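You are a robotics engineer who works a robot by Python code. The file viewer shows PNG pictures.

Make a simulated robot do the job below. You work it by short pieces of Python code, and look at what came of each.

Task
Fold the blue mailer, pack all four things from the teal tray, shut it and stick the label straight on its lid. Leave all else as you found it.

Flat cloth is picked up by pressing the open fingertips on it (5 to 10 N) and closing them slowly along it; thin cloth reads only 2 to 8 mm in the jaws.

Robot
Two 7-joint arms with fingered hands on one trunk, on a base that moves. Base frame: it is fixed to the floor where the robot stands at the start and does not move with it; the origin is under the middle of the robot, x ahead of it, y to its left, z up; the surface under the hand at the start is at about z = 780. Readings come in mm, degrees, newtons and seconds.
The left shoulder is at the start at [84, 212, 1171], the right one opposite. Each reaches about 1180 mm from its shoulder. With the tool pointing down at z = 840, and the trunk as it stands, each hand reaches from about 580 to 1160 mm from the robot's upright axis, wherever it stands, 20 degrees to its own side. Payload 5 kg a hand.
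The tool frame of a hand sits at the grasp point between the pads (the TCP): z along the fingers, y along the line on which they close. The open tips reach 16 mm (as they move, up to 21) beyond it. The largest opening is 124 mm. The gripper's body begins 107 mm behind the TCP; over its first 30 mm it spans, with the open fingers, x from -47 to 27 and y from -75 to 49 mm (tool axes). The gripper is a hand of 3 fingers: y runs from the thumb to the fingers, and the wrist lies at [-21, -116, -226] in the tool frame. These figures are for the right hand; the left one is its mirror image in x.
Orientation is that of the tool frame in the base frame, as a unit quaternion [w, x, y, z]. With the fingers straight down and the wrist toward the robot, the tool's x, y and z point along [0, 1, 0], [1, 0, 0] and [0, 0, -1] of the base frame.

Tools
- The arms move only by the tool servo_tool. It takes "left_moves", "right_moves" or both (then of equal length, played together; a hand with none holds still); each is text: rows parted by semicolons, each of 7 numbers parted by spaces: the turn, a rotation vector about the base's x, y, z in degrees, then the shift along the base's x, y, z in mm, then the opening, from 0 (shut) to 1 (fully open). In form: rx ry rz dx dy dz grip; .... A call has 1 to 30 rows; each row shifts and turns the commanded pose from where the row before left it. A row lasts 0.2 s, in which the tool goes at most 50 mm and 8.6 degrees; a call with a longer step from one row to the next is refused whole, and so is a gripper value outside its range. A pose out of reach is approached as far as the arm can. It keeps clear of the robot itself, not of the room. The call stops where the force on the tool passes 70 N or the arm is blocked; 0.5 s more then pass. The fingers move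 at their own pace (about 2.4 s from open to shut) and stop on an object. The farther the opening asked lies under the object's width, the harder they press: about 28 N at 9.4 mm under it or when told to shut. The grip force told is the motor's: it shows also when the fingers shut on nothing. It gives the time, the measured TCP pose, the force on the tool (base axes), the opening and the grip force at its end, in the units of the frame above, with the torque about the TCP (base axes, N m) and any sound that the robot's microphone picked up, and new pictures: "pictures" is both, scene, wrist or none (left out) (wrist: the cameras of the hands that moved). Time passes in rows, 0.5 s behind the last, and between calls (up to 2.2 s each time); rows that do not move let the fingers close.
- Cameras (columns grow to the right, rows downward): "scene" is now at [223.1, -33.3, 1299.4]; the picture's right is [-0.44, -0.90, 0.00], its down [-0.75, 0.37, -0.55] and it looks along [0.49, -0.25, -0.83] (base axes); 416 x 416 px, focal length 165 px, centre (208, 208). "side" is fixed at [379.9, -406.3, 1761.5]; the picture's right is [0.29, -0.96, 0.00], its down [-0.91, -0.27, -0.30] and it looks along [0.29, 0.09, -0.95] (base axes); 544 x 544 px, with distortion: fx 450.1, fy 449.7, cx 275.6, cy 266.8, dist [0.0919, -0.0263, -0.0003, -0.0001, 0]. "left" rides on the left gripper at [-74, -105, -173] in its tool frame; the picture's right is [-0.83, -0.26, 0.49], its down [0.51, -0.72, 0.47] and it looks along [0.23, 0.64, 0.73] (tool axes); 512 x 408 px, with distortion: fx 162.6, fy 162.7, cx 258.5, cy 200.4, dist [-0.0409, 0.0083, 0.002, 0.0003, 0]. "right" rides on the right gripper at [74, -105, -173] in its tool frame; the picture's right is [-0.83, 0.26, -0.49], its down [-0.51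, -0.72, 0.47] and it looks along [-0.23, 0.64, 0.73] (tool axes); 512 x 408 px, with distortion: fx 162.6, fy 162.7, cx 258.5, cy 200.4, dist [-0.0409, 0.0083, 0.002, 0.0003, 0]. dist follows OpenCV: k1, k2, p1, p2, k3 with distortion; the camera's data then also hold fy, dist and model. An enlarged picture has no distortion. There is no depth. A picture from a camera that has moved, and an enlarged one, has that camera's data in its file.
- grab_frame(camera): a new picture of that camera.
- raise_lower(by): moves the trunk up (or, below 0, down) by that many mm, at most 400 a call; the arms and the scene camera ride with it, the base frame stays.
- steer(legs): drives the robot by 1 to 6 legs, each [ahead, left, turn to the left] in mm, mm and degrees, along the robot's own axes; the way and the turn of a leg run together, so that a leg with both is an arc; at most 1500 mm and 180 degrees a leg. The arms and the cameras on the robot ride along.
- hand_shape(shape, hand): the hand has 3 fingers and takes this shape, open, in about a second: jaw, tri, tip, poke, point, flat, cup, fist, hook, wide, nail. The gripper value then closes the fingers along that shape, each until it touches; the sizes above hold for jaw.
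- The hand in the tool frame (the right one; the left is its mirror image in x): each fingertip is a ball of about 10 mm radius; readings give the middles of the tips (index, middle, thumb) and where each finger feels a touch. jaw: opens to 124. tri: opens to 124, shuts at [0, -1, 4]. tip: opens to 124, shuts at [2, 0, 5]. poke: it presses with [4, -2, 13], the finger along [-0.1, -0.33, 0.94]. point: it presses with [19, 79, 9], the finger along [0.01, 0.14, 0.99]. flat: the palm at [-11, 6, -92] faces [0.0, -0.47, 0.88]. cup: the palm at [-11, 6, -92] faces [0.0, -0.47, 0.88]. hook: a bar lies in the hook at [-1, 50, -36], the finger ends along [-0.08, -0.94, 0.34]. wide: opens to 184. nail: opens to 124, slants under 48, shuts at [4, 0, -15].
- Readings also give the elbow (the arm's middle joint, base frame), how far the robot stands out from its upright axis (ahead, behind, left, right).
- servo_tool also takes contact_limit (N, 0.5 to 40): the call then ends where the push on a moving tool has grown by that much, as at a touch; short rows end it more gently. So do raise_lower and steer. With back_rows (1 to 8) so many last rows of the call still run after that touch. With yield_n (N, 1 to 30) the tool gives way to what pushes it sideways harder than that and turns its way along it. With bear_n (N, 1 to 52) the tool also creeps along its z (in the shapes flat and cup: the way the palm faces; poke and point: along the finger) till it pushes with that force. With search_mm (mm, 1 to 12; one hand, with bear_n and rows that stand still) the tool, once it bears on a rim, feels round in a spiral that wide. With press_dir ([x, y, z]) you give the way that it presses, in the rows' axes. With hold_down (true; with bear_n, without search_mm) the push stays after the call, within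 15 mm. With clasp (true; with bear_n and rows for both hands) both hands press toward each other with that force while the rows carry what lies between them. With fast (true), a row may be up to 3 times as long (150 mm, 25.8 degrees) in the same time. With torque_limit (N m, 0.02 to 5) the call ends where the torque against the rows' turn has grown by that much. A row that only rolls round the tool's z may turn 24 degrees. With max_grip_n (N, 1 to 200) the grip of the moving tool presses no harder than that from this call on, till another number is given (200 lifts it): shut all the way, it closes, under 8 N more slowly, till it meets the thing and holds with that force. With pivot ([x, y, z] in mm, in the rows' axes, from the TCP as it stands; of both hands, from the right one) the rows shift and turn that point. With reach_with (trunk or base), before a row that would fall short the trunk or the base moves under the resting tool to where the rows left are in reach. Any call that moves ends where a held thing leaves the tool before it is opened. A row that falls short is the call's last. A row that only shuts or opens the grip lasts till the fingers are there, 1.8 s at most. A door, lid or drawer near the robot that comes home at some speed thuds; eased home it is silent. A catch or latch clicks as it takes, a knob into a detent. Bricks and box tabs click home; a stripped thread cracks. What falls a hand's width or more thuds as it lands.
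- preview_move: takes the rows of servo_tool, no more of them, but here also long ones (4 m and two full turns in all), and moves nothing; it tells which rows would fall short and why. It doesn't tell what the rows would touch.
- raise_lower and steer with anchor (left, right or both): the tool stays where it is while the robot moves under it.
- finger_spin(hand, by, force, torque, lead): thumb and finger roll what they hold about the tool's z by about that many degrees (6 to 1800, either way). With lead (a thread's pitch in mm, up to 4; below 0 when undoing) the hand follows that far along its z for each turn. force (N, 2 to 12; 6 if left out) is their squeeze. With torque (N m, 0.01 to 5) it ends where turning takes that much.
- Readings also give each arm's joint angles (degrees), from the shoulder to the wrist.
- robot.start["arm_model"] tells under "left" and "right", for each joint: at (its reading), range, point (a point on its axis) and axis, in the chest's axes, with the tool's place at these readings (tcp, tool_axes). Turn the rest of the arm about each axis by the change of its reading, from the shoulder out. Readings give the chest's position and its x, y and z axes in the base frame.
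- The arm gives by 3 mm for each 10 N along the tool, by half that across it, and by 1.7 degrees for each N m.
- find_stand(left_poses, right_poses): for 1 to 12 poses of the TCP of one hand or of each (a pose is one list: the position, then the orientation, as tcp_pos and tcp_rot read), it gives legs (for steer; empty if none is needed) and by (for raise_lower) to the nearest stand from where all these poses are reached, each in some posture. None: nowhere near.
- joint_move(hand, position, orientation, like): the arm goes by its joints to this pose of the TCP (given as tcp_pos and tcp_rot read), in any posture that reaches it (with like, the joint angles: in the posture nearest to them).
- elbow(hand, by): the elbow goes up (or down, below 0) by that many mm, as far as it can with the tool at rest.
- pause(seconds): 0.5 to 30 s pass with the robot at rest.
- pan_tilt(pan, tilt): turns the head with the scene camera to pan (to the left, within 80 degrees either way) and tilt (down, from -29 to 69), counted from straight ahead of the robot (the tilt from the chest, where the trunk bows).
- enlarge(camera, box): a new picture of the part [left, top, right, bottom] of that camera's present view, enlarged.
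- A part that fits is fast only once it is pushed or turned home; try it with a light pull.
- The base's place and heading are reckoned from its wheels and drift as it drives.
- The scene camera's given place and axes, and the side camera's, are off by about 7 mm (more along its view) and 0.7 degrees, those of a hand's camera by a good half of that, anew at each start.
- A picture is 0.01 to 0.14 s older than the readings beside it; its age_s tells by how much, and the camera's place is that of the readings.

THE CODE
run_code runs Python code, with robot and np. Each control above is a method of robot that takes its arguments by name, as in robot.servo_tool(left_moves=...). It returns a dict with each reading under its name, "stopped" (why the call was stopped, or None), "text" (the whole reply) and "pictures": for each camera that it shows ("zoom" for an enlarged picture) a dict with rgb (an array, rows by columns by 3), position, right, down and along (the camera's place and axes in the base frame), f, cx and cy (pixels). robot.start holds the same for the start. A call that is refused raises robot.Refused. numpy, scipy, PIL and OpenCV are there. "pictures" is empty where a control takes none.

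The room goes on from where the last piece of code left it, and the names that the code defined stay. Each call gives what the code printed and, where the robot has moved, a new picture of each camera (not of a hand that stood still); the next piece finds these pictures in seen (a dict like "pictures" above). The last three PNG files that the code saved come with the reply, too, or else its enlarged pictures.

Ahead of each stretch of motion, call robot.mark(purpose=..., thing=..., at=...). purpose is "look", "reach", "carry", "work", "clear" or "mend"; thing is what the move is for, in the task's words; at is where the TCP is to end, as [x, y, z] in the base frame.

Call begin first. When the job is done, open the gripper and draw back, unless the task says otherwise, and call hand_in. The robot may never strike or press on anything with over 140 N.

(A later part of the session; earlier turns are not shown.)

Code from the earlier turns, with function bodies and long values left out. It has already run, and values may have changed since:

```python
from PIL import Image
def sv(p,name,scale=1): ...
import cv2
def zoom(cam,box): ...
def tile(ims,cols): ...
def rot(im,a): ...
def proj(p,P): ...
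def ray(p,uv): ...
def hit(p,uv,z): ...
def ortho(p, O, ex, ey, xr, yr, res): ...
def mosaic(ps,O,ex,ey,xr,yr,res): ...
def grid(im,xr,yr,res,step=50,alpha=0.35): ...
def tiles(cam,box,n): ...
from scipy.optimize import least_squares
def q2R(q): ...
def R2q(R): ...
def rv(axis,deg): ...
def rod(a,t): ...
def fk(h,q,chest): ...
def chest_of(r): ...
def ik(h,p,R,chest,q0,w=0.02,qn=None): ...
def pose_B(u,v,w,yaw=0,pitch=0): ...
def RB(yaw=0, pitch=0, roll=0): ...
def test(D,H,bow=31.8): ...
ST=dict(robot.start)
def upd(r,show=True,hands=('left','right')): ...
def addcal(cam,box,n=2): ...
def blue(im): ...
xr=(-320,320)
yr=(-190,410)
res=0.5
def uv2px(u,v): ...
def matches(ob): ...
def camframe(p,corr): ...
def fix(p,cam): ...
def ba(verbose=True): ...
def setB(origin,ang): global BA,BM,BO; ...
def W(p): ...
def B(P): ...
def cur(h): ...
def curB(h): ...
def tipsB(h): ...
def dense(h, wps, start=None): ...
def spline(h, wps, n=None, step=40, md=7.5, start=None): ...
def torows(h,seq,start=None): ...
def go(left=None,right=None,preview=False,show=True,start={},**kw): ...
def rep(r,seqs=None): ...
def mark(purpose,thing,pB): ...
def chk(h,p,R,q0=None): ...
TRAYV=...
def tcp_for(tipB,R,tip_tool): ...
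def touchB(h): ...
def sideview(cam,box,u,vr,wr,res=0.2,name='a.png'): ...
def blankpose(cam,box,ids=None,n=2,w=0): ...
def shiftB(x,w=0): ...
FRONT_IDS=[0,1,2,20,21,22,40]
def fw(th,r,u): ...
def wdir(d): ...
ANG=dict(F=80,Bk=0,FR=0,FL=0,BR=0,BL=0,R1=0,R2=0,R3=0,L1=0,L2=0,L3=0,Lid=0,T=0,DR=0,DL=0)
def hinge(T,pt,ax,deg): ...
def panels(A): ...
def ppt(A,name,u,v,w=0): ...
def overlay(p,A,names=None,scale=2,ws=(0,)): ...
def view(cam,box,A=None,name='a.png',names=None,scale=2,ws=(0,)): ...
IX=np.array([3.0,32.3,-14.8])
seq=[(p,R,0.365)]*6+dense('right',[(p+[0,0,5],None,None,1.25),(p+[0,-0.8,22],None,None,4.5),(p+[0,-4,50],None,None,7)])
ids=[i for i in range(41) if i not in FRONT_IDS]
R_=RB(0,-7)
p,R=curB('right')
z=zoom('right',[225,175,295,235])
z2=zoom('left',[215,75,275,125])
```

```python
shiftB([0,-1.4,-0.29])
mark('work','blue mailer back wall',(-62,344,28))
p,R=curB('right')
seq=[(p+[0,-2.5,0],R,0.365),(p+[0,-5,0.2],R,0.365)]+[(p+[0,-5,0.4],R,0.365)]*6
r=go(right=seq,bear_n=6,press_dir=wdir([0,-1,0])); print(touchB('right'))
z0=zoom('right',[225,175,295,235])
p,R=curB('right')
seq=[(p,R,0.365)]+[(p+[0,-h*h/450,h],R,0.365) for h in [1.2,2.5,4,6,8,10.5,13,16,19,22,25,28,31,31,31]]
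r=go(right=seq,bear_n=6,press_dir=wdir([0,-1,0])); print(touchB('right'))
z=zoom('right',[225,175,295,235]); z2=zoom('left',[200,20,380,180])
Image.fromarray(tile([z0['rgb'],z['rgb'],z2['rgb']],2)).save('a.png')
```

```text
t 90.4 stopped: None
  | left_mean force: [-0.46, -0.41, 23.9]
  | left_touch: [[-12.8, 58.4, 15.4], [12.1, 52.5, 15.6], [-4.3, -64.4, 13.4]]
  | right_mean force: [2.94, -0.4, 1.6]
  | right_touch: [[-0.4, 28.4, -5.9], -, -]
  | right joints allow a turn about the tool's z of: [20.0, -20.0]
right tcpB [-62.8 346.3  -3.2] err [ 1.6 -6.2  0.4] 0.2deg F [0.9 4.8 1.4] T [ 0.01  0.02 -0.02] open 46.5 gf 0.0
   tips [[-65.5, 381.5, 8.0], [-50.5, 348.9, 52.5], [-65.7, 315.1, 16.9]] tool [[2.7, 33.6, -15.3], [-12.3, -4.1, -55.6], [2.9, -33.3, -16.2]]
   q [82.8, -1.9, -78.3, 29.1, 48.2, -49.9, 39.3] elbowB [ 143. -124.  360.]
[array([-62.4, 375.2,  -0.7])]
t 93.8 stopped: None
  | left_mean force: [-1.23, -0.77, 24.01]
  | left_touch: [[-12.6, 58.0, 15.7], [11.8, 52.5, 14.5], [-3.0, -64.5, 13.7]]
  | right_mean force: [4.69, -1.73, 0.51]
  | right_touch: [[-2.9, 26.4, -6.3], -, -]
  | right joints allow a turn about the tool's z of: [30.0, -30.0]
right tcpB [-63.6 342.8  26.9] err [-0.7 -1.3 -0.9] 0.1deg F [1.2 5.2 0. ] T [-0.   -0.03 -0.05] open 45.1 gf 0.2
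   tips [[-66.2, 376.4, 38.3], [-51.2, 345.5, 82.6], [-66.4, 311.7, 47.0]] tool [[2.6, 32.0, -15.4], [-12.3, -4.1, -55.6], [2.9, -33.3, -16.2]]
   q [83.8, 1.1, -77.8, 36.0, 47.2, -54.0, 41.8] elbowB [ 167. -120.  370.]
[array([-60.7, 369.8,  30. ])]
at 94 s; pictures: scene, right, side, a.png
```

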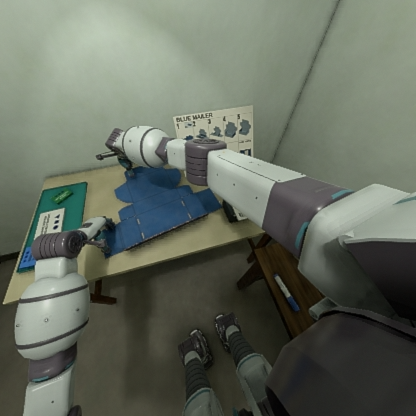

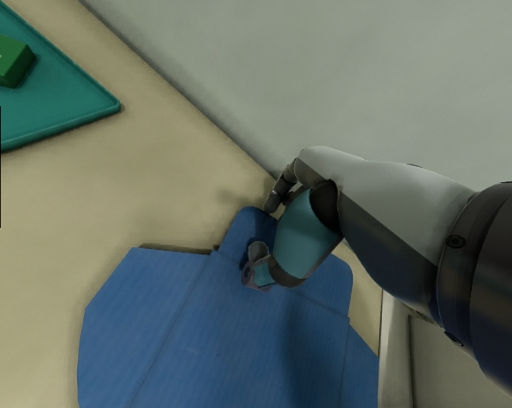

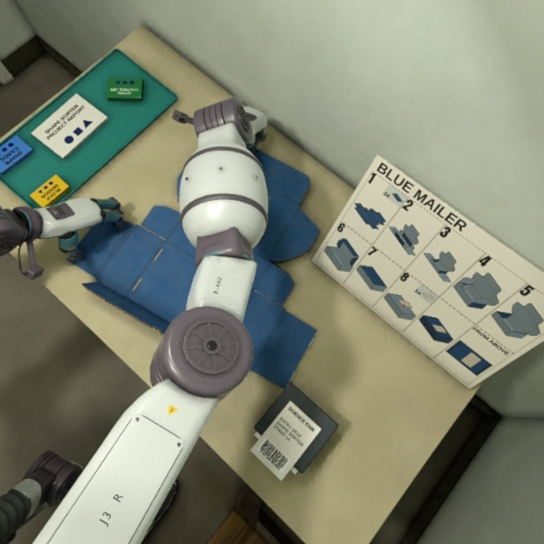

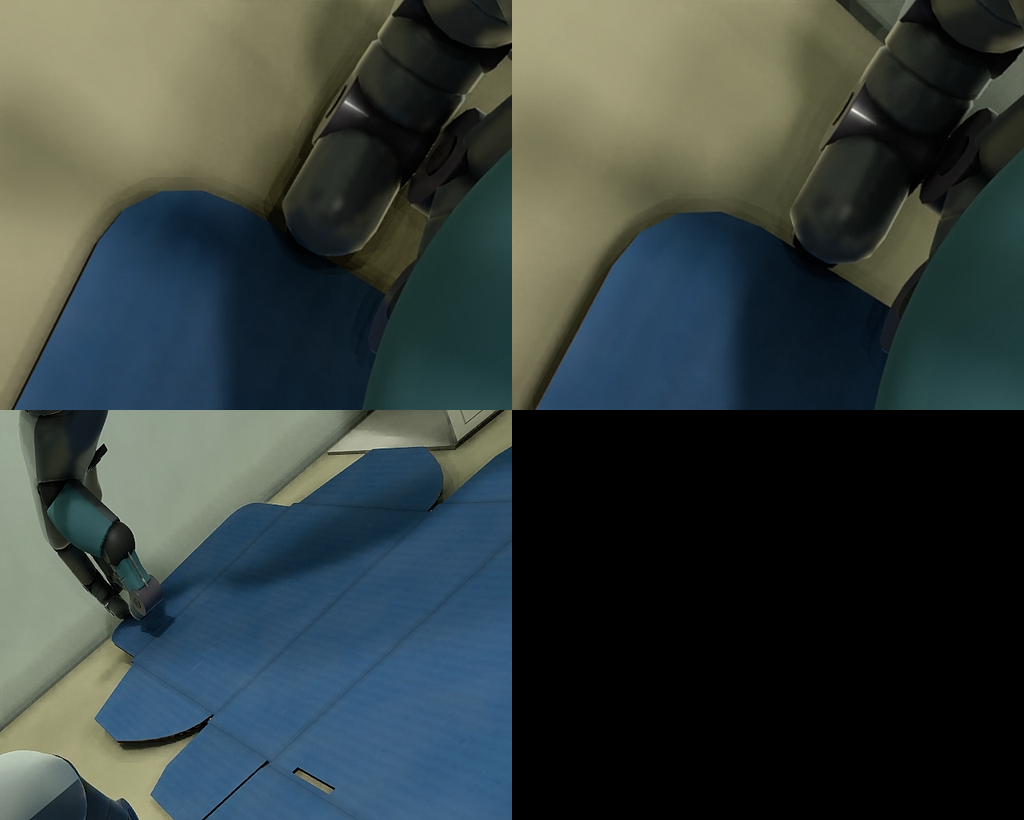

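```python
ids2=[3,5,6,14,15,16,17,18,23,24,25,26,34,35,36,37,38,39]
x,im=blankpose('side',[55,135,335,415],ids2,n=3)
z=zoom('right',[252,198,287,226]); z2=zoom('left',[218,70,258,102]); z3=zoom('side',[225,100,285,160]); z4=zoom('scene',[100,140,150,190])
Image.fromarray(tile([z['rgb'],z2['rgb'],z3['rgb'],z4['rgb']],2)).save('a.png')
```

```text
side blank du,dv,dang [-0.18 -4.77 -0.79] n 9 med 0.1
at 94 s; pictures: a.png
```

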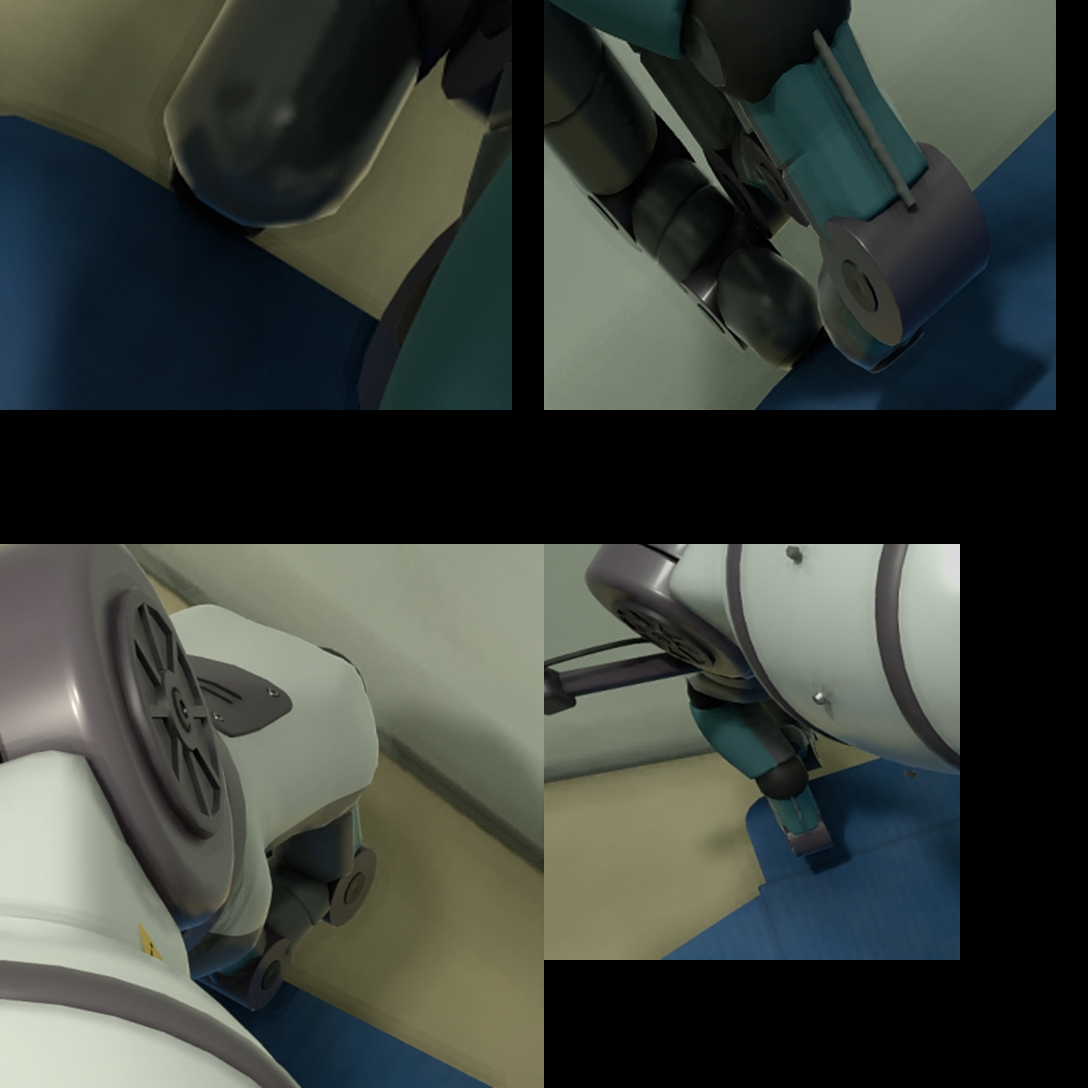

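```python
shiftB(x)
NAILI=np.array([3.0,27.2,-5.2])
p,R=curB('right'); t0=p+R@NAILI; rad=np.hypot(t0[1]-77,t0[2]+1.5); th0=np.degrees(np.arctan2(t0[2]+1.5,t0[1]-77)); print(t0,rad,th0)
def bw(th,r,u): return np.array([u,77+r*np.cos(np.radians(th)),-1.5+r*np.sin(np.radians(th))])
ths=th0+np.cumsum([0.5,0.7,0.8,0.9,1,1,1,1,1.1,1.2,1.3,1.4,1.5,1.6,1.8,2,2,2,2,2])
seq=[(bw(th,rad-np.interp(th,[th0,18,40],[0,1.5,1.5]),t0[0])-R@NAILI,R,0.365) for th in ths]
mark('work','blue mailer back wall',seq[-1][0])
r=go(right=[(p,R,0.365)]+seq+[seq[-1]]*2,bear_n=6,press_dir=wdir([0,-np.cos(np.radians(15)),-np.sin(np.radians(15))])); print(touchB('right'),ths[-1])
ANG['Bk']=ths[-1]
z=zoom('right',[225,175,295,235]); z2=view('left',[170,0,420,200],name=None,scale=1)
Image.fromarray(tile([z['rgb'],overlay(z2,ANG,scale=1)],2)).save('a.png')
```

```text
[-71.56186    374.26250309  28.79150093] 298.8018921836292 5.818443077145255
t 98.9 stopped: None
  | left_mean force: [-0.88, -0.31, 23.13]
  | left_touch: [[-13.1, 58.1, 15.2], [11.9, 52.8, 16.2], [-2.5, -65.0, 13.9]]
  | right_mean force: [-0.42, 0.39, 0.29]
  | right joints allow a turn about the tool's z of: [80.0, -80.0]
right tcpB [-68.9 286.5 155.4] err [ -0.8 -13.4  -1.5] 0.4deg F [-0.3  0.1 -0.4] T [-0.   -0.02 -0.01] open 45.4 gf 0.1
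   tips [[-72.0, 320.1, 166.6], [-56.8, 289.6, 211.1], [-71.4, 255.4, 175.7]] tool [[2.6, 32.0, -15.4], [-12.3, -4.1, -55.6], [2.9, -33.3, -16.2]]
   q [86.8, 13.0, -74.9, 66.1, 44.9, -72.1, 52.3] elbowB [ 270. -111.  396.]
None 32.61844307714526
at 99 s; pictures: scene, right, side, a.png
```

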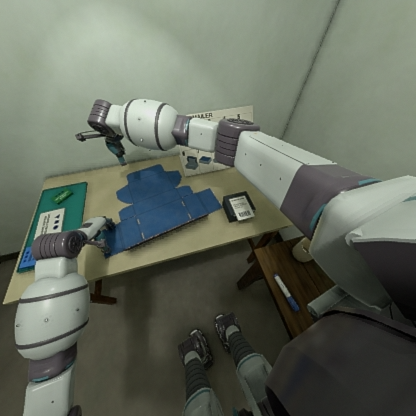

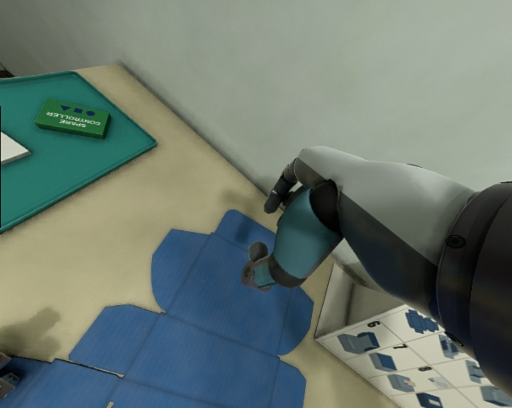

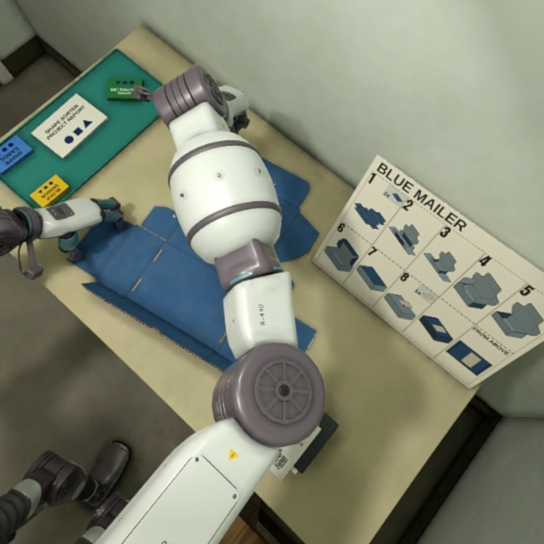

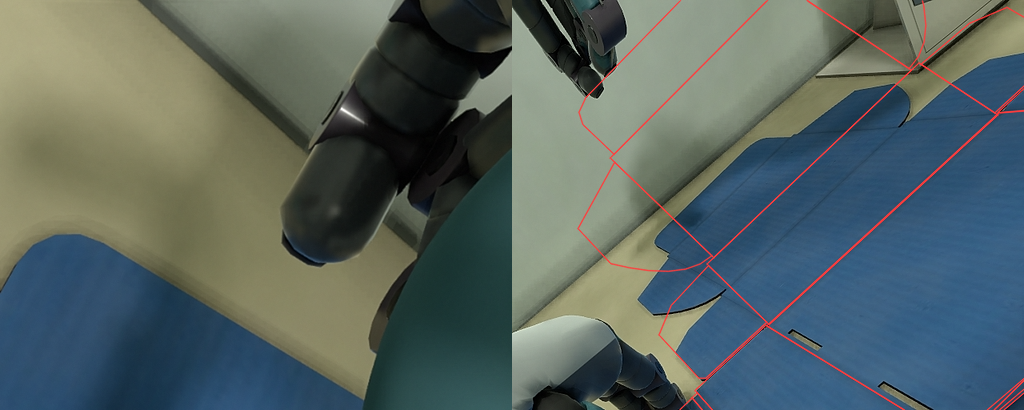

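```python
x,im=blankpose('side',[55,135,335,415],ids2,n=3)
x2,im=blankpose('right',[0,200,330,408],ids,n=3); Image.fromarray(grid(im,xr,yr,res)).save('a.png')
for u in(-65,-45,-25):
    for yaw in (22,30):
        R_=RB(yaw,-6); chk('right',tcp_for((u,387,7.5),R_,IX),R_)
R_=RB(27,-6)
sR=spline('right',[(tcp_for((-48,375,60),RB(20,-6),IX),RB(20,-6),0.365),(tcp_for((-42,387,15),R_,IX),R_,0.365)],n=6)
go(right=sR+[(tcp_for((-42,387,6),R_,IX),R_,0.365)],preview=True)
```

```text
side blank du,dv,dang [-0.19 -1.06 -0.18] n 9 med 0.14
right blank du,dv,dang [ 1.24  0.1  -0.17] n 10 med 0.27
right [-50. 357.  -4.] [ 76.  -6. -32.  24.  27. -50.  -5.] err 0.4 elbow [ 124. -135.  333.] wrist [  4. 279. 233.]
right [-46. 359.  -4.] [ 79.  -8. -27.  16.  31. -48. -20.] err 1.0 elbow [ 114. -125.  359.] wrist [ 19. 289. 233.]
right [-30. 357.  -4.] [ 75.  -4. -33.  27.  28. -51.  -5.] err 0.3 elbow [ 142. -138.  323.] wrist [ 24. 280. 233.]
right [-26. 359.  -4.] [ 77.  -6. -28.  21.  32. -50. -20.] err 0.6 elbow [ 133. -128.  344.] wrist [ 39. 290. 233.]
right [-10. 357.  -4.] [ 74.  -2. -33.  30.  29. -53.  -6.] err 0.3 elbow [ 158. -141.  315.] wrist [ 44. 280. 233.]
right [ -6. 359.  -4.] [ 76.  -3. -29.  24.  34. -51. -20.] err 0.4 elbow [ 150. -132.  333.] wrist [ 59. 290. 233.]
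7 rows; every row is in reach
right fingertips at the last pose, as now bent (base frame): [[951.0, -212.0, 786.0], [924.0, -234.0, 831.0], [888.0, -227.0, 795.0]]
at 99 s; pictures: scene, side, a.png
```

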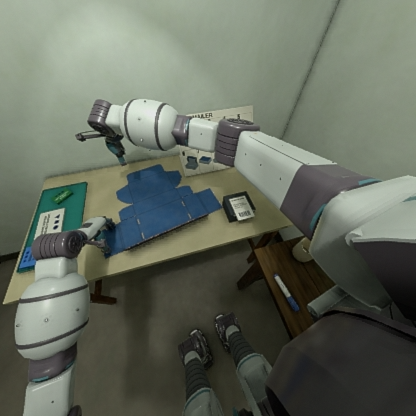

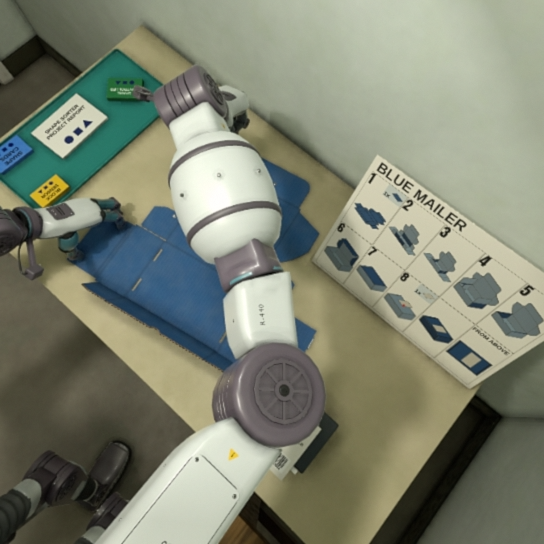

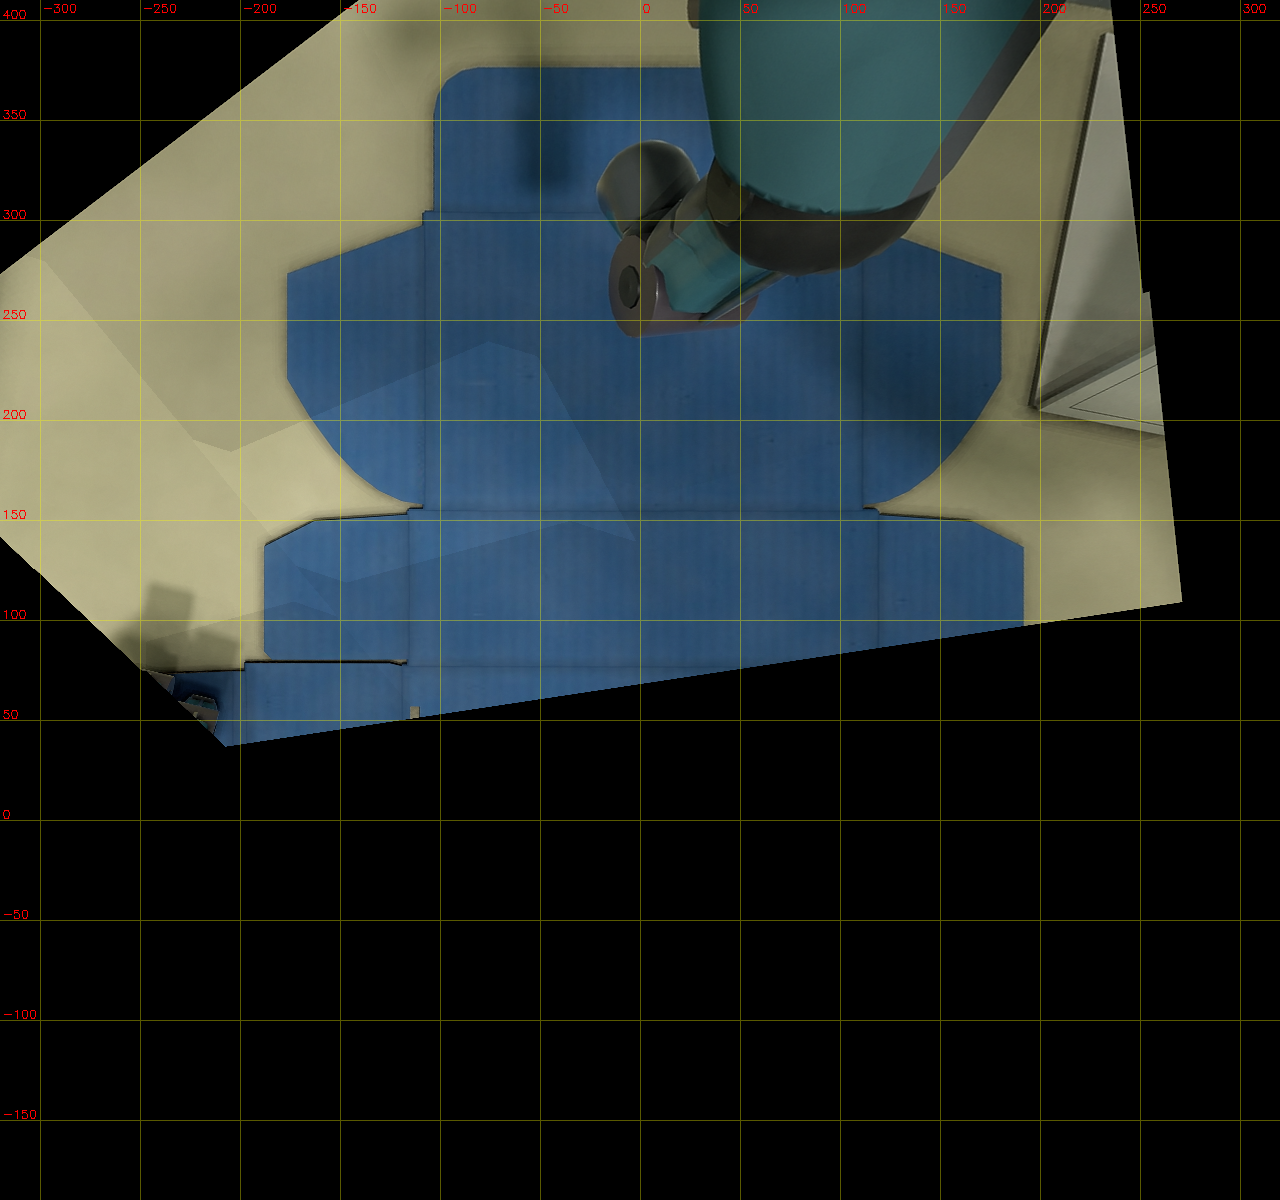

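```python
shiftB([0.5,-0.3,-0.18])
mark('mend','blue mailer back wall',tcp_for((-42,383,7),R_,IX))
r=go(right=sR)
r=robot.servo_tool(left_moves='; '.join(['0 0 0 0 0 0 0.72']*3),bear_n=36,hold_down=True); upd(r,False); rep(r)
p,R=curB('right')
r=go(right=dense('right',[(p+[0,0,-12],None,None,1.2)]),contact_limit=2.5); print(touchB('right'))
p,R=curB('right')
seq=[(p+[0,-2,-0.3],R,0.365),(p+[0,-3,-0.3],R,0.365)]+[(p+[0,-3,-0.3],R,0.365)]*6
r=go(right=seq,bear_n=7.5,press_dir=wdir([0,-1,0])); print(touchB('right'))
z=zoom('right',[242,188,297,232]); z2=zoom('left',[218,70,278,118])
Image.fromarray(tile([z['rgb'],z2['rgb']],2)).save('a.png')
```

```text
t 101.4 stopped: None
  | left_touch: [[-13.6, 56.9, 14.7], [11.3, 53.5, 15.6], [-3.0, -65.1, 13.4]]
  | right joints allow a turn about the tool's z of: [50.0, 0.0]
right tcpB [-22.5 360.5   1.4] err [ 1.6  2.1 -2.2] 0.5deg F [ 0.4  1.  -1.1] T [-0.01  0.06  0.02] open 45.4 gf 0.1
   tips [[-40.2, 389.0, 13.4], [-12.2, 367.7, 57.1], [-10.5, 331.3, 21.0]] tool [[2.6, 32.0, -15.4], [-12.3, -4.1, -55.6], [2.9, -33.3, -16.2]]
   q [82.4, 0.3, -68.9, 23.1, 66.0, -44.7, -8.2] elbowB [ 166. -114.  361.]
t 102.2 stopped: None
  | left_mean force: [-1.22, -1.01, 32.38]
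  | left_touch: [[-12.4, 58.1, 15.0], [12.3, 52.2, 15.3], [-3.0, -65.9, 13.4]]
  | right_mean force: [0.06, 0.04, -0.01]
  | left joints allow a turn about the tool's z of: [220.0, -140.0]
left tcpB [-242.4    3.4   15.2]  F [ 1.7 -1.4 38.4] T [-0.36  0.05 -0.1 ] open 86.8 gf 0.1
   tips [[-221.7, 52.2, 10.7], [-243.7, 58.0, 11.7], [-259.2, -52.3, 11.4]] tool [[-8.1, 52.4, 5.0], [14.7, 52.6, 4.1], [2.5, -58.1, 3.2]]
   q [17.7, 22.6, -8.2, 115.7, 21.8, -74.0, 3.8] elbowB [-411. -509.  106.]
right tcpB [-23.4 359.1   2.2]  F [ 0.1 -0.1 -1. ] T [-0.03 -0.03  0.01] open 45.4 gf 0.0
   tips [[-41.0, 387.6, 14.3], [-13.0, 366.2, 57.9], [-11.4, 329.8, 21.7]] tool [[2.6, 32.0, -15.4], [-12.3, -4.1, -55.6], [2.9, -33.3, -16.2]]
   q [82.4, 0.1, -68.8, 22.7, 66.1, -44.6, -8.4] elbowB [ 161. -112.  367.]
t 104.3 stopped: stopped in row 8 (right hand): the force on the tool changed by as much as was asked; the commanded pose now lies on the row's line, as far along as the tool got
  | left_touch: [[-13.0, 57.9, 15.2], [11.9, 51.8, 14.3], [-3.0, -66.0, 14.1]]
  | right_touch: [[8.0, 27.7, -4.6], -, -]
  | right joints allow a turn about the tool's z of: [50.0, 0.0]
  | stopped in row 8 (right hand): the force on the tool changed by as much as was asked; the commanded pose now lies on the row's line, as far along as the tool got
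right tcpB [-22.4 359.   -3.8] err [ 1.  -0.2  6. ] 0.0deg F [ 0.1 -0.5  2.1] T [0.03 0.06 0.03] open 45.2 gf 0.0
   tips [[-41.4, 386.2, 8.3], [-12.1, 366.0, 51.9], [-10.4, 329.7, 15.7]] tool [[4.4, 31.6, -15.3], [-12.3, -4.1, -55.6], [2.9, -33.3, -16.2]]
   q [82.3, -0.7, -68.2, 20.8, 66.4, -43.9, -9.9] elbowB [ 154. -115.  363.]
[array([-42.4, 380.2,  -2. ])]
t 106.5 stopped: None
  | left_mean force: [-1.75, -0.83, 35.91]
  | left_touch: [[-13.1, 57.4, 15.6], [12.4, 52.2, 15.0], [-3.3, -66.8, 13.9]]
  | right_mean force: [2.71, -0.33, 2.46]
  | right_touch: [[6.1, 30.3, -5.1], -, -]
  | right joints allow a turn about the tool's z of: [60.0, -10.0]
right tcpB [-21.6 349.9  -3.2] err [ 0.8 -6.1  0.9] 0.2deg F [-0.6  5.7  1.9] T [ 0.05  0.09 -0.1 ] open 46.7 gf 0.0
   tips [[-40.4, 381.4, 6.5], [-11.1, 356.9, 52.5], [-9.7, 320.5, 16.2]] tool [[2.3, 35.5, -13.3], [-12.3, -4.1, -55.6], [2.9, -33.3, -16.2]]
   q [80.8, 3.5, -69.9, 30.1, 63.2, -45.3, -2.9] elbowB [ 193. -117.  351.]
[array([-41. , 374.4,  -1.1])]
at 106 s; pictures: scene, right, side, a.png
```

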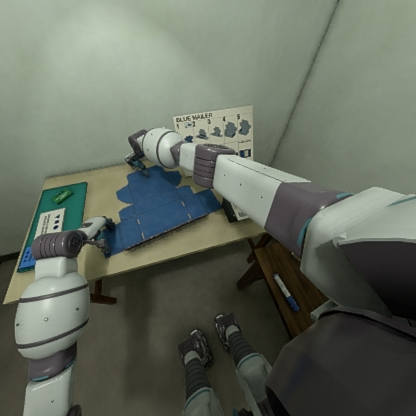

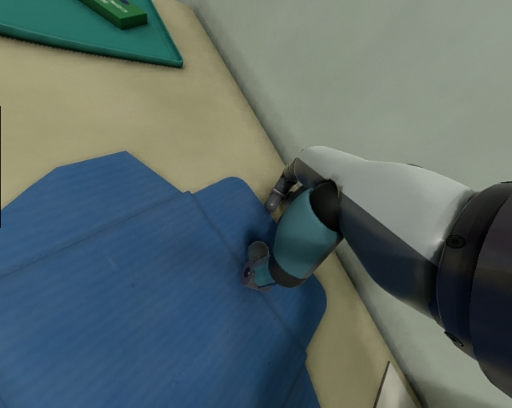

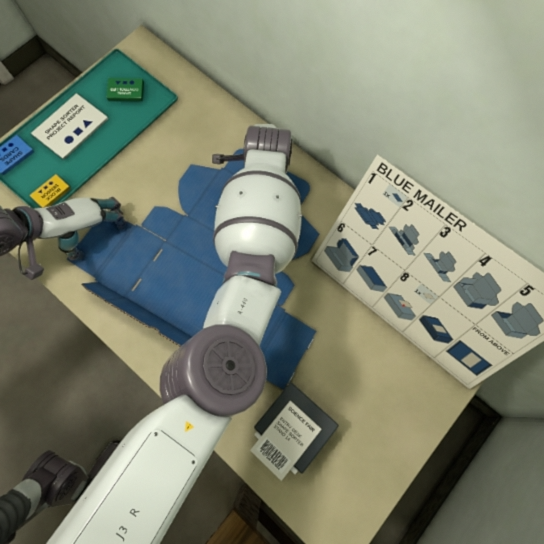

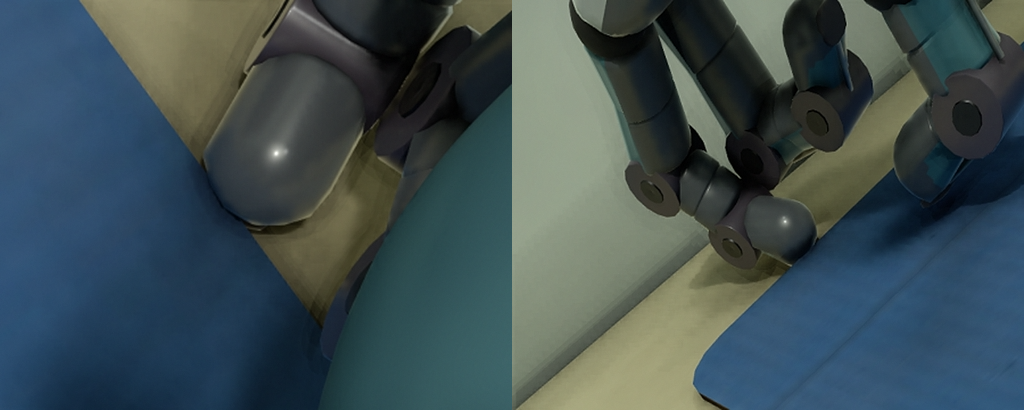

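```python
p,R=curB('right'); NAILI=np.array([6.5,29.5,-4.5]); t0=p+R@NAILI; rad=t0[1]-77; print(t0)
hs=np.cumsum([1.2,1.3,1.8,2.5,3.2,4,5,5,6,6,6,6,6,6,6,6,7,7,7,7,7,7,7,7,7,7,7])
seq=[(p,R,0.365)]
for h in hs:
    th=np.arcsin(h/rad); rr=rad-np.interp(h,[0,60,130],[0,0.8,2.5])
    seq.append((p+[0,rr*np.cos(th)-rad,rr*np.sin(th)],R,0.365))
mark('work','blue mailer back wall',seq[-1][0])
r=go(right=seq+[seq[-1]]*2,bear_n=6.5,press_dir=wdir([0,-np.cos(np.radians(12)),-np.sin(np.radians(12))])); print(touchB('right'),np.degrees(th))
ANG['Bk']=np.degrees(th)
z=zoom('right',[232,178,307,238]); z2=view('left',[170,0,420,200],name=None,scale=1)
Image.fromarray(tile([z['rgb'],overlay(z2,ANG,scale=1)],2)).save('a.png')
```

```text
[-40.97866112 373.41762696  -1.61540183]
t 113.0 stopped: None
  | left_mean force: [-2.49, -0.67, 35.67]
  | left_touch: [[-13.4, 58.2, 15.2], [13.1, 51.9, 14.9], [-2.9, -65.1, 14.3]]
  | right_mean force: [1.51, -0.84, -0.08]
  | right_touch: [[7.7, 28.5, -5.8], -, -]
  | right joints allow a turn about the tool's z of: [100.0, -50.0]
right tcpB [-22.2 306.3 142.8] err [-0.6 -1.3 -1.7] 0.2deg F [0.7 0.9 0.2] T [-0.02  0.01 -0.08] open 46.4 gf 0.1
   tips [[-40.9, 336.2, 154.2], [-11.9, 313.1, 198.5], [-10.4, 276.9, 162.2]] tool [[3.1, 33.9, -14.8], [-12.3, -4.1, -55.6], [2.9, -33.3, -16.2]]
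   q [84.0, 16.8, -68.9, 62.2, 56.3, -61.4, 15.5] elbowB [ 304. -117.  381.]
[array([-42.2, 328.5, 145.7])] 30.176747980750854
at 113 s; pictures: scene, right, side, a.png
```

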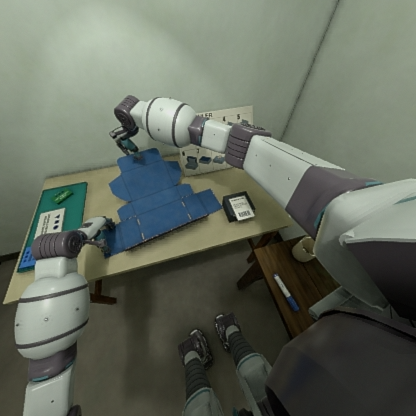

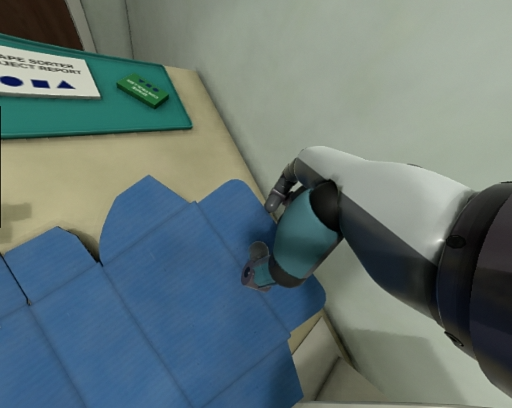

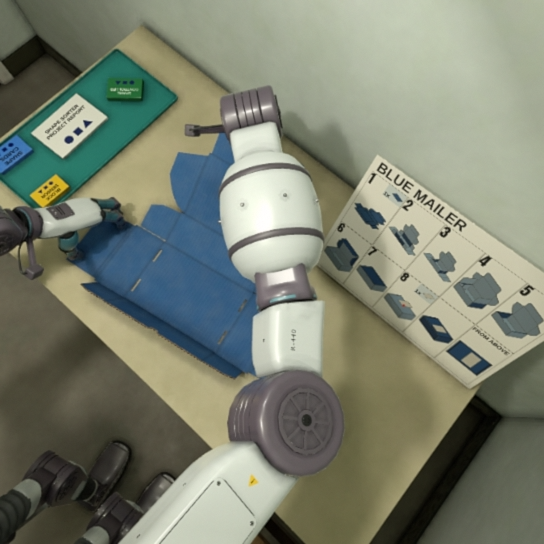

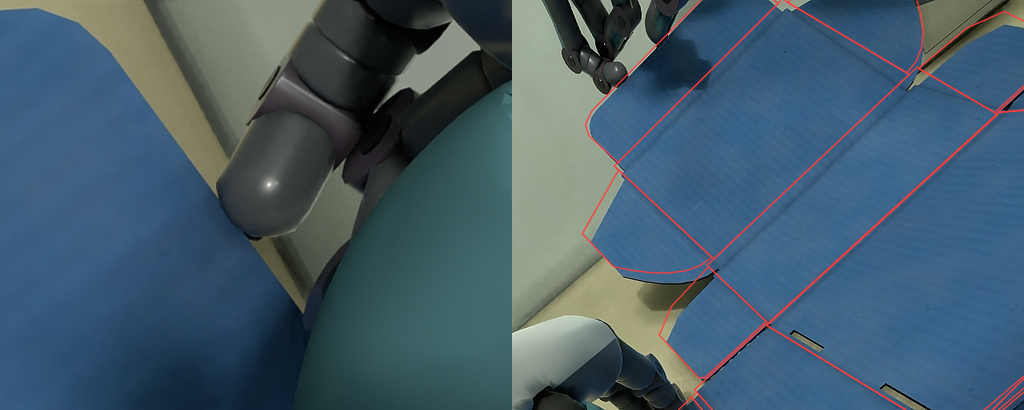

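```python
from scipy.ndimage import distance_transform_edt, map_coordinates, gaussian_filter
def edgemap(p):
    im=p['rgb'].astype(np.float32); b=blue(p['rgb'])
    g=cv2.cvtColor(p['rgb'],cv2.COLOR_RGB2GRAY)
    e1=cv2.Canny((gaussian_filter(b,0.8)*255).astype(np.uint8),80,200)>0
    lg=np.log(g.astype(np.float32)+12)*120
    e2=cv2.Canny(np.clip(gaussian_filter(lg,0.9)-280,0,255*2).astype(np.float32).__mul__(0.65).astype(np.uint8),18,45)>0
    near=cv2.dilate((b>0.6).astype(np.uint8),np.ones((5,5),np.uint8))>0
    return distance_transform_edt(~(e1|(e2&near)))
def samples(A,names,pose=(0,0,0),ws=(-1.5,)):
    P=panels(A); out=[]
    for n in names:
        T,poly=P[n]; poly=np.array(poly,float)
        for i in range(len(poly)):
            a,b_=poly[i],poly[(i+1)%len(poly)]; k=max(1,int(np.linalg.norm(b_-a)/8))
            for w in ws:
                q=a+(b_-a)*((np.arange(k)+0.5)/k)[:,None]
                out.append(np.c_[q,np.full(k,w)]@T[:3,:3].T+T[:3,3])
    Q=np.vstack(out)@rv([0,0,1],pose[2]+1e-9).T+np.array([pose[0],pose[1],0])
    return BO+Q@BM.T
def fit(views,free,names,A0=None,fitpose=False,starts=None,cap=3.0):
    A0=dict(A0 or ANG); D=[edgemap(p) for p in views]
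    def unpack(x):
        A=dict(A0); A.update({k:x[i] for i,k in enumerate(free)}); return A,(x[len(free):] if fitpose else (0,0,0))
    def f(x,c):
        A,ps=unpack(x); Q=samples(A,names,ps); out=[]
        for p,d in zip(views,D):
            uv=proj(p,Q); h,w=d.shape; rng=np.linalg.norm(Q-p['position'],axis=1)
            e=map_coordinates(d,[np.clip(uv[:,1]-.5,0,h-1),np.clip(uv[:,0]-.5,0,w-1)],order=1)*rng/p['f']
            e[(uv[:,0]<0)|(uv[:,0]>w)|(uv[:,1]<0)|(uv[:,1]>h)]=c*2
            out.append(e/np.sqrt(1+(e/c)**2))
        return np.concatenate(out)
    best=None
    for st in (starts or [{}]):
        x=np.array([st.get(k,A0[k]) for k in free]+([0,0,0] if fitpose else []),float)
        for c in(3*cap,cap,cap/2): x=least_squares(f,x,args=(c,),diff_step=None,x_scale=1.0,jac='3-point',max_nfev=40).x
        cost=(f(x,cap/2)**2).mean()
        if best is None or cost<best[0]: best=(cost,x)
    A,ps=unpack(best[1]); print('fit',{k:round(float(A[k]),1) for k in free},np.round(ps,2),'cost %.2f'%best[0]); return A,ps
def V(cam,box): return fix(zoom(cam,box),cam)
def show(views,A=None,names=None,name='a.png',cols=2,scale=1,ws=(0,)):
    Image.fromarray(tile([overlay(p,A or ANG,names,scale,ws) for p in views],cols)).save(name)
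vs=[V('left',[170,0,420,200]),V('right',[0,160,335,408]),V('scene',[95,140,230,265]),V('side',[65,125,325,385])]
A,ps=fit(vs,['Bk','Lid','T','F'],['floor','back','lid','tuck','DL','DR','BL','BR','L1','R1','L3','R3','front'],fitpose=True,starts=[dict(Bk=22,Lid=11,T=2,F=78)])
ANG.update(A); shiftB(ps); show(vs)
```

```text
fit {'Bk': 21.7, 'Lid': 10.9, 'T': 2.2, 'F': 88.1} [ 1.56 -1.95 -0.14] cost 1.63
at 113 s; pictures: a.png
```

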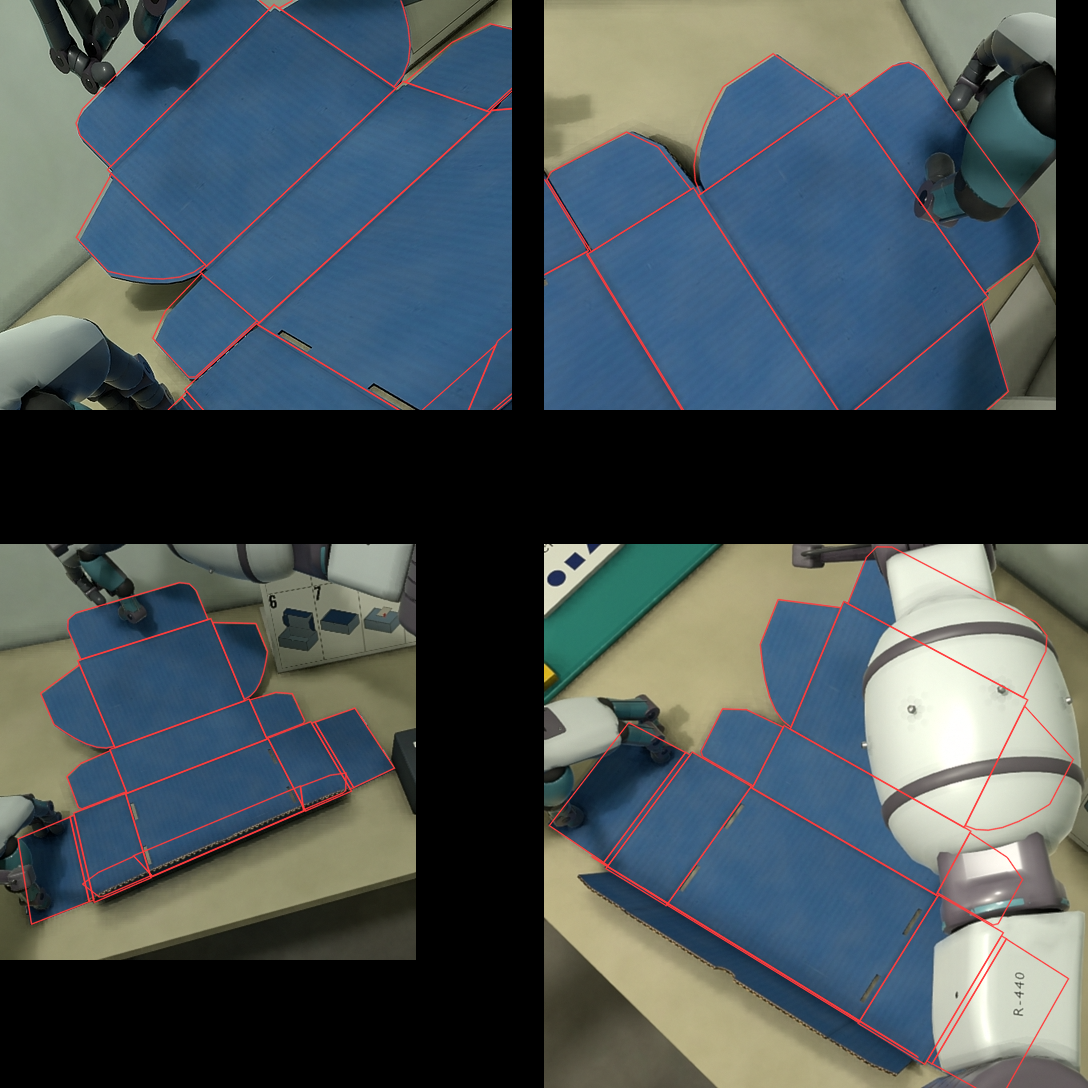

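```python
vs=[V('left',[300,100,512,300]),V('scene',[105,205,225,262]),V('side',[75,265,255,390])]
A,ps=fit(vs,['F'],['front','FL','FR'],starts=[dict(F=a) for a in(50,58,66,74,82)])
ANG.update(A); show(vs)
```

```text
fit {'F': 67.7} [0 0 0] cost 0.90
at 113 s; pictures: a.png
```

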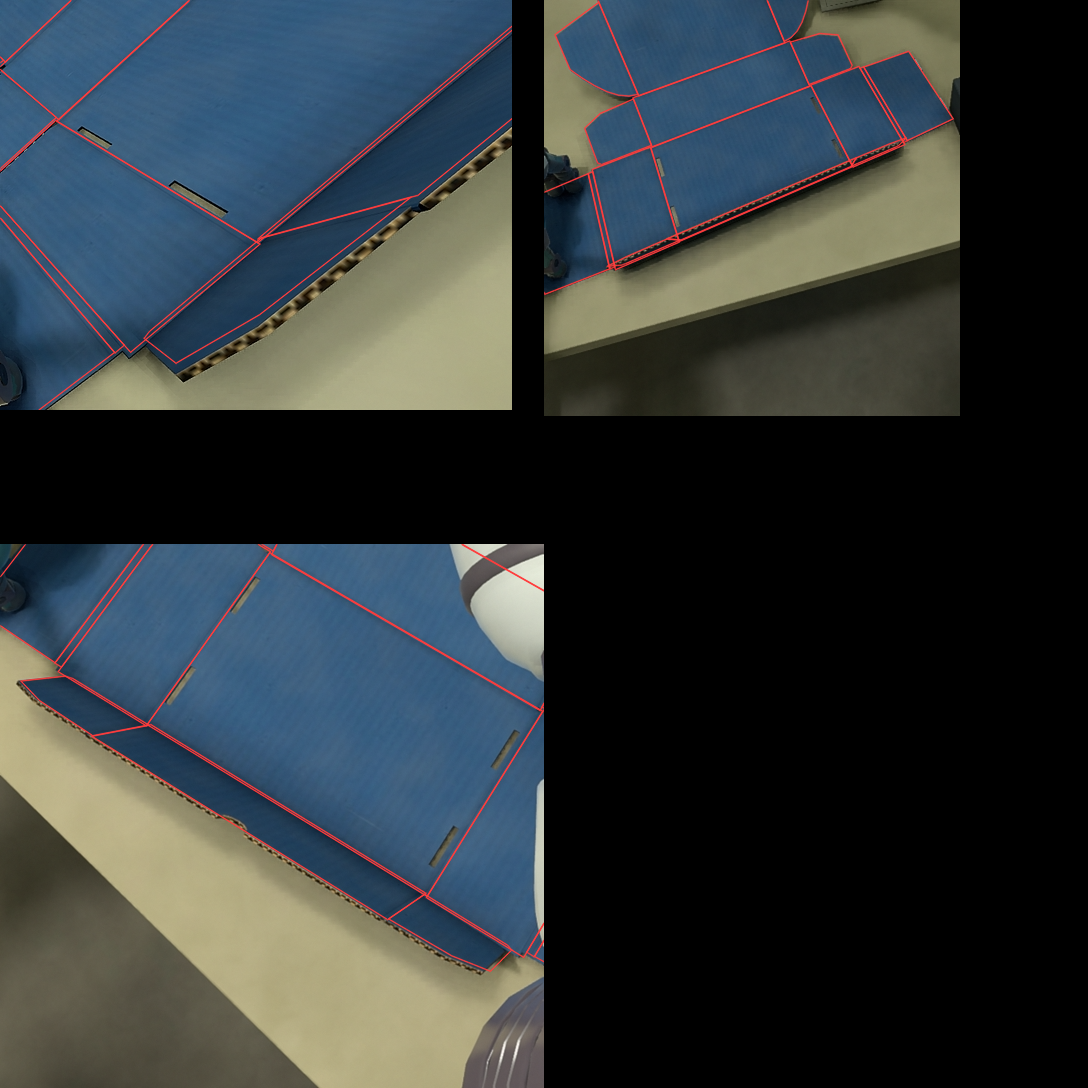

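```python
p,R=curB('right'); t0=p+R@NAILI; rad=np.hypot(t0[1]-77,t0[2]+1.5); th0=np.degrees(np.arctan2(t0[2]+1.5,t0[1]-77)); print(t0,rad,th0)
q=ST['right_joint angles']
for th,rr,yaw,pt in[(65,292,27,-6),(90,291,27,-6),(105,289,30,-6),(120,275,35,-3),(135,270,40,-3),(150,268,45,-3),(156,268,45,-3)]:
    R_=RB(yaw,pt); q=chk('right',bw(th,rr,-42)-R_@NAILI,R_,q)
ths=np.linspace(th0,66,15)[1:]
seq=[(bw(th,rad-np.interp(th,[th0,th0+5,66],[0,0.8,1.5]),t0[0])-R@NAILI,R,0.365) for th in ths]
mark('work','blue mailer back wall',seq[-1][0])
r=go(right=[(p,R,0.365)]+seq+[seq[-1]]*2,bear_n=4,press_dir=wdir([0,-np.cos(np.radians(48)),-np.sin(np.radians(48))])); print(touchB('right'))
z=zoom('right',[232,178,307,238]); sv(z,'a.png')
```

```text
[-43.88300649 331.68176088 144.35525985] 293.49029992567574 29.799600220231547
right [-23. 177. 262.] [ 68.  16. -38.  94.  37. -94.  17.] err 0.0 elbow [ 301. -175.  277.] wrist [ 38. 105. 498.]
right [-23.  53. 288.] [  63.   20.  -39.  115.   39. -104.   28.] err 0.0 elbow [ 336. -204.  255.] wrist [ 38. -19. 525.]
right [-21. -20. 276.] [  59.   23.  -41.  125.   40. -106.   31.] err 0.0 elbow [ 359. -231.  237.] wrist [ 43. -89. 513.]
right [-20. -81. 234.] [ 52.  28. -43. 133.  37. -99.  30.] err 0.0 elbow [ 396. -283.  210.] wrist [  57. -154.  465.]
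right [ -18. -132.  186.] [ 46.  32. -46. 138.  35. -94.  28.] err 0.0 elbow [ 423. -331.  193.] wrist [  65. -198.  418.]
right [ -16. -171.  130.] [ 39.  36. -50. 138.  31. -86.  24.] err 0.0 elbow [ 449. -380.  183.] wrist [  72. -230.  361.]
right [ -16. -184.  105.] [ 36.  36. -51. 138.  28. -83.  23.] err 0.0 elbow [ 454. -401.  178.] wrist [  72. -243.  336.]
t 116.9 stopped: None
  | left_mean force: [-1.9, -0.71, 35.81]
  | left_touch: [[-14.2, 58.3, 14.7], [12.5, 51.6, 15.4], [-2.7, -65.7, 14.2]]
  | right_mean force: [1.11, -0.14, 0.58]
  | right_touch: [[8.2, 27.6, -4.9], -, -]
  | right joints allow a turn about the tool's z of: [150.0, -180.0]
right tcpB [-24.1 162.1 252.8] err [  0.4 -10.1 -10.9] 0.0deg F [-0.2  0.9  0. ] T [ 0.04  0.01 -0.08] open 44.6 gf 0.1
   tips [[-42.4, 190.3, 262.7], [-13.8, 169.1, 308.5], [-12.2, 132.8, 272.2]] tool [[3.4, 32.3, -13.2], [-12.3, -4.1, -55.6], [2.9, -33.3, -16.2]]
   q [83.6, 28.8, -65.8, 96.5, 53.8, -77.7, 33.3] elbowB [ 396. -146.  391.]
[array([-44.1, 183.3, 254.9])]
at 117 s; pictures: scene, right, side, a.png
```

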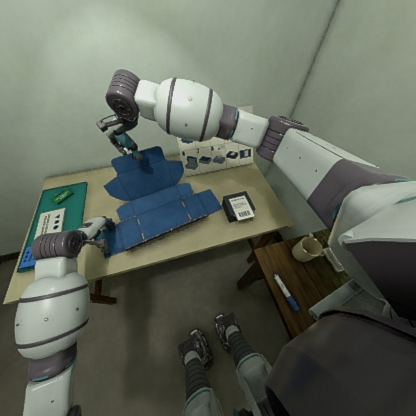

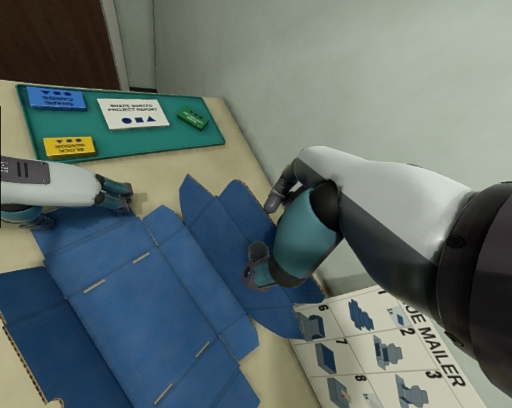

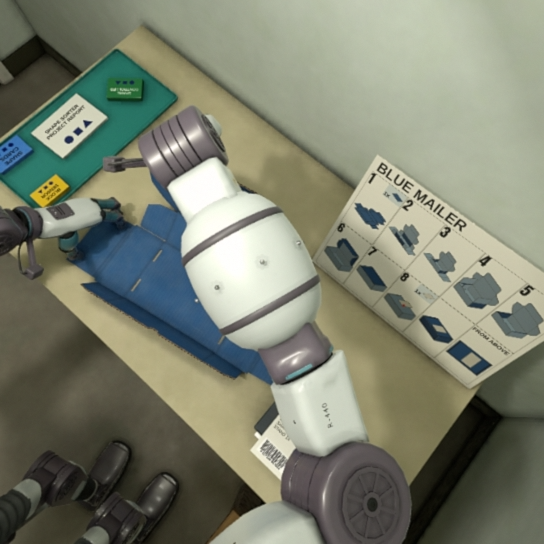

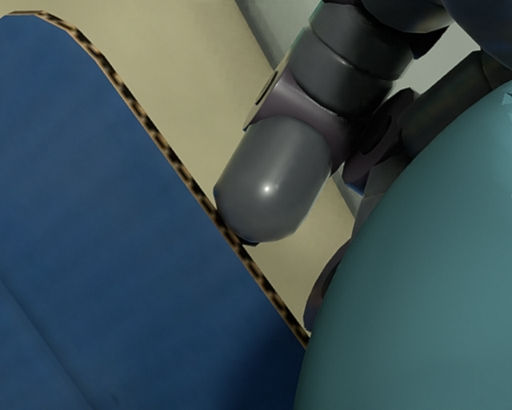

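```python
TRAYV.append(('right',zoom('right',[10,70,130,170]))); TRAYV.append(('right',zoom('right',[95,75,235,170])))
vs=[V('left',[150,0,420,215]),V('right',[0,160,335,408]),V('scene',[95,140,230,265])]
A,ps=fit(vs,['Bk','Lid','T'],['floor','back','lid','tuck','DL','DR','BL','BR'],starts=[dict(Bk=a,Lid=(67-a)*1.35,T=4) for a in(30,36,42,50)])
ANG.update(A); show(vs)
```

```text
fit {'Bk': 31.0, 'Lid': 47.1, 'T': 3.5} [0 0 0] cost 1.26
at 117 s; pictures: a.png
```

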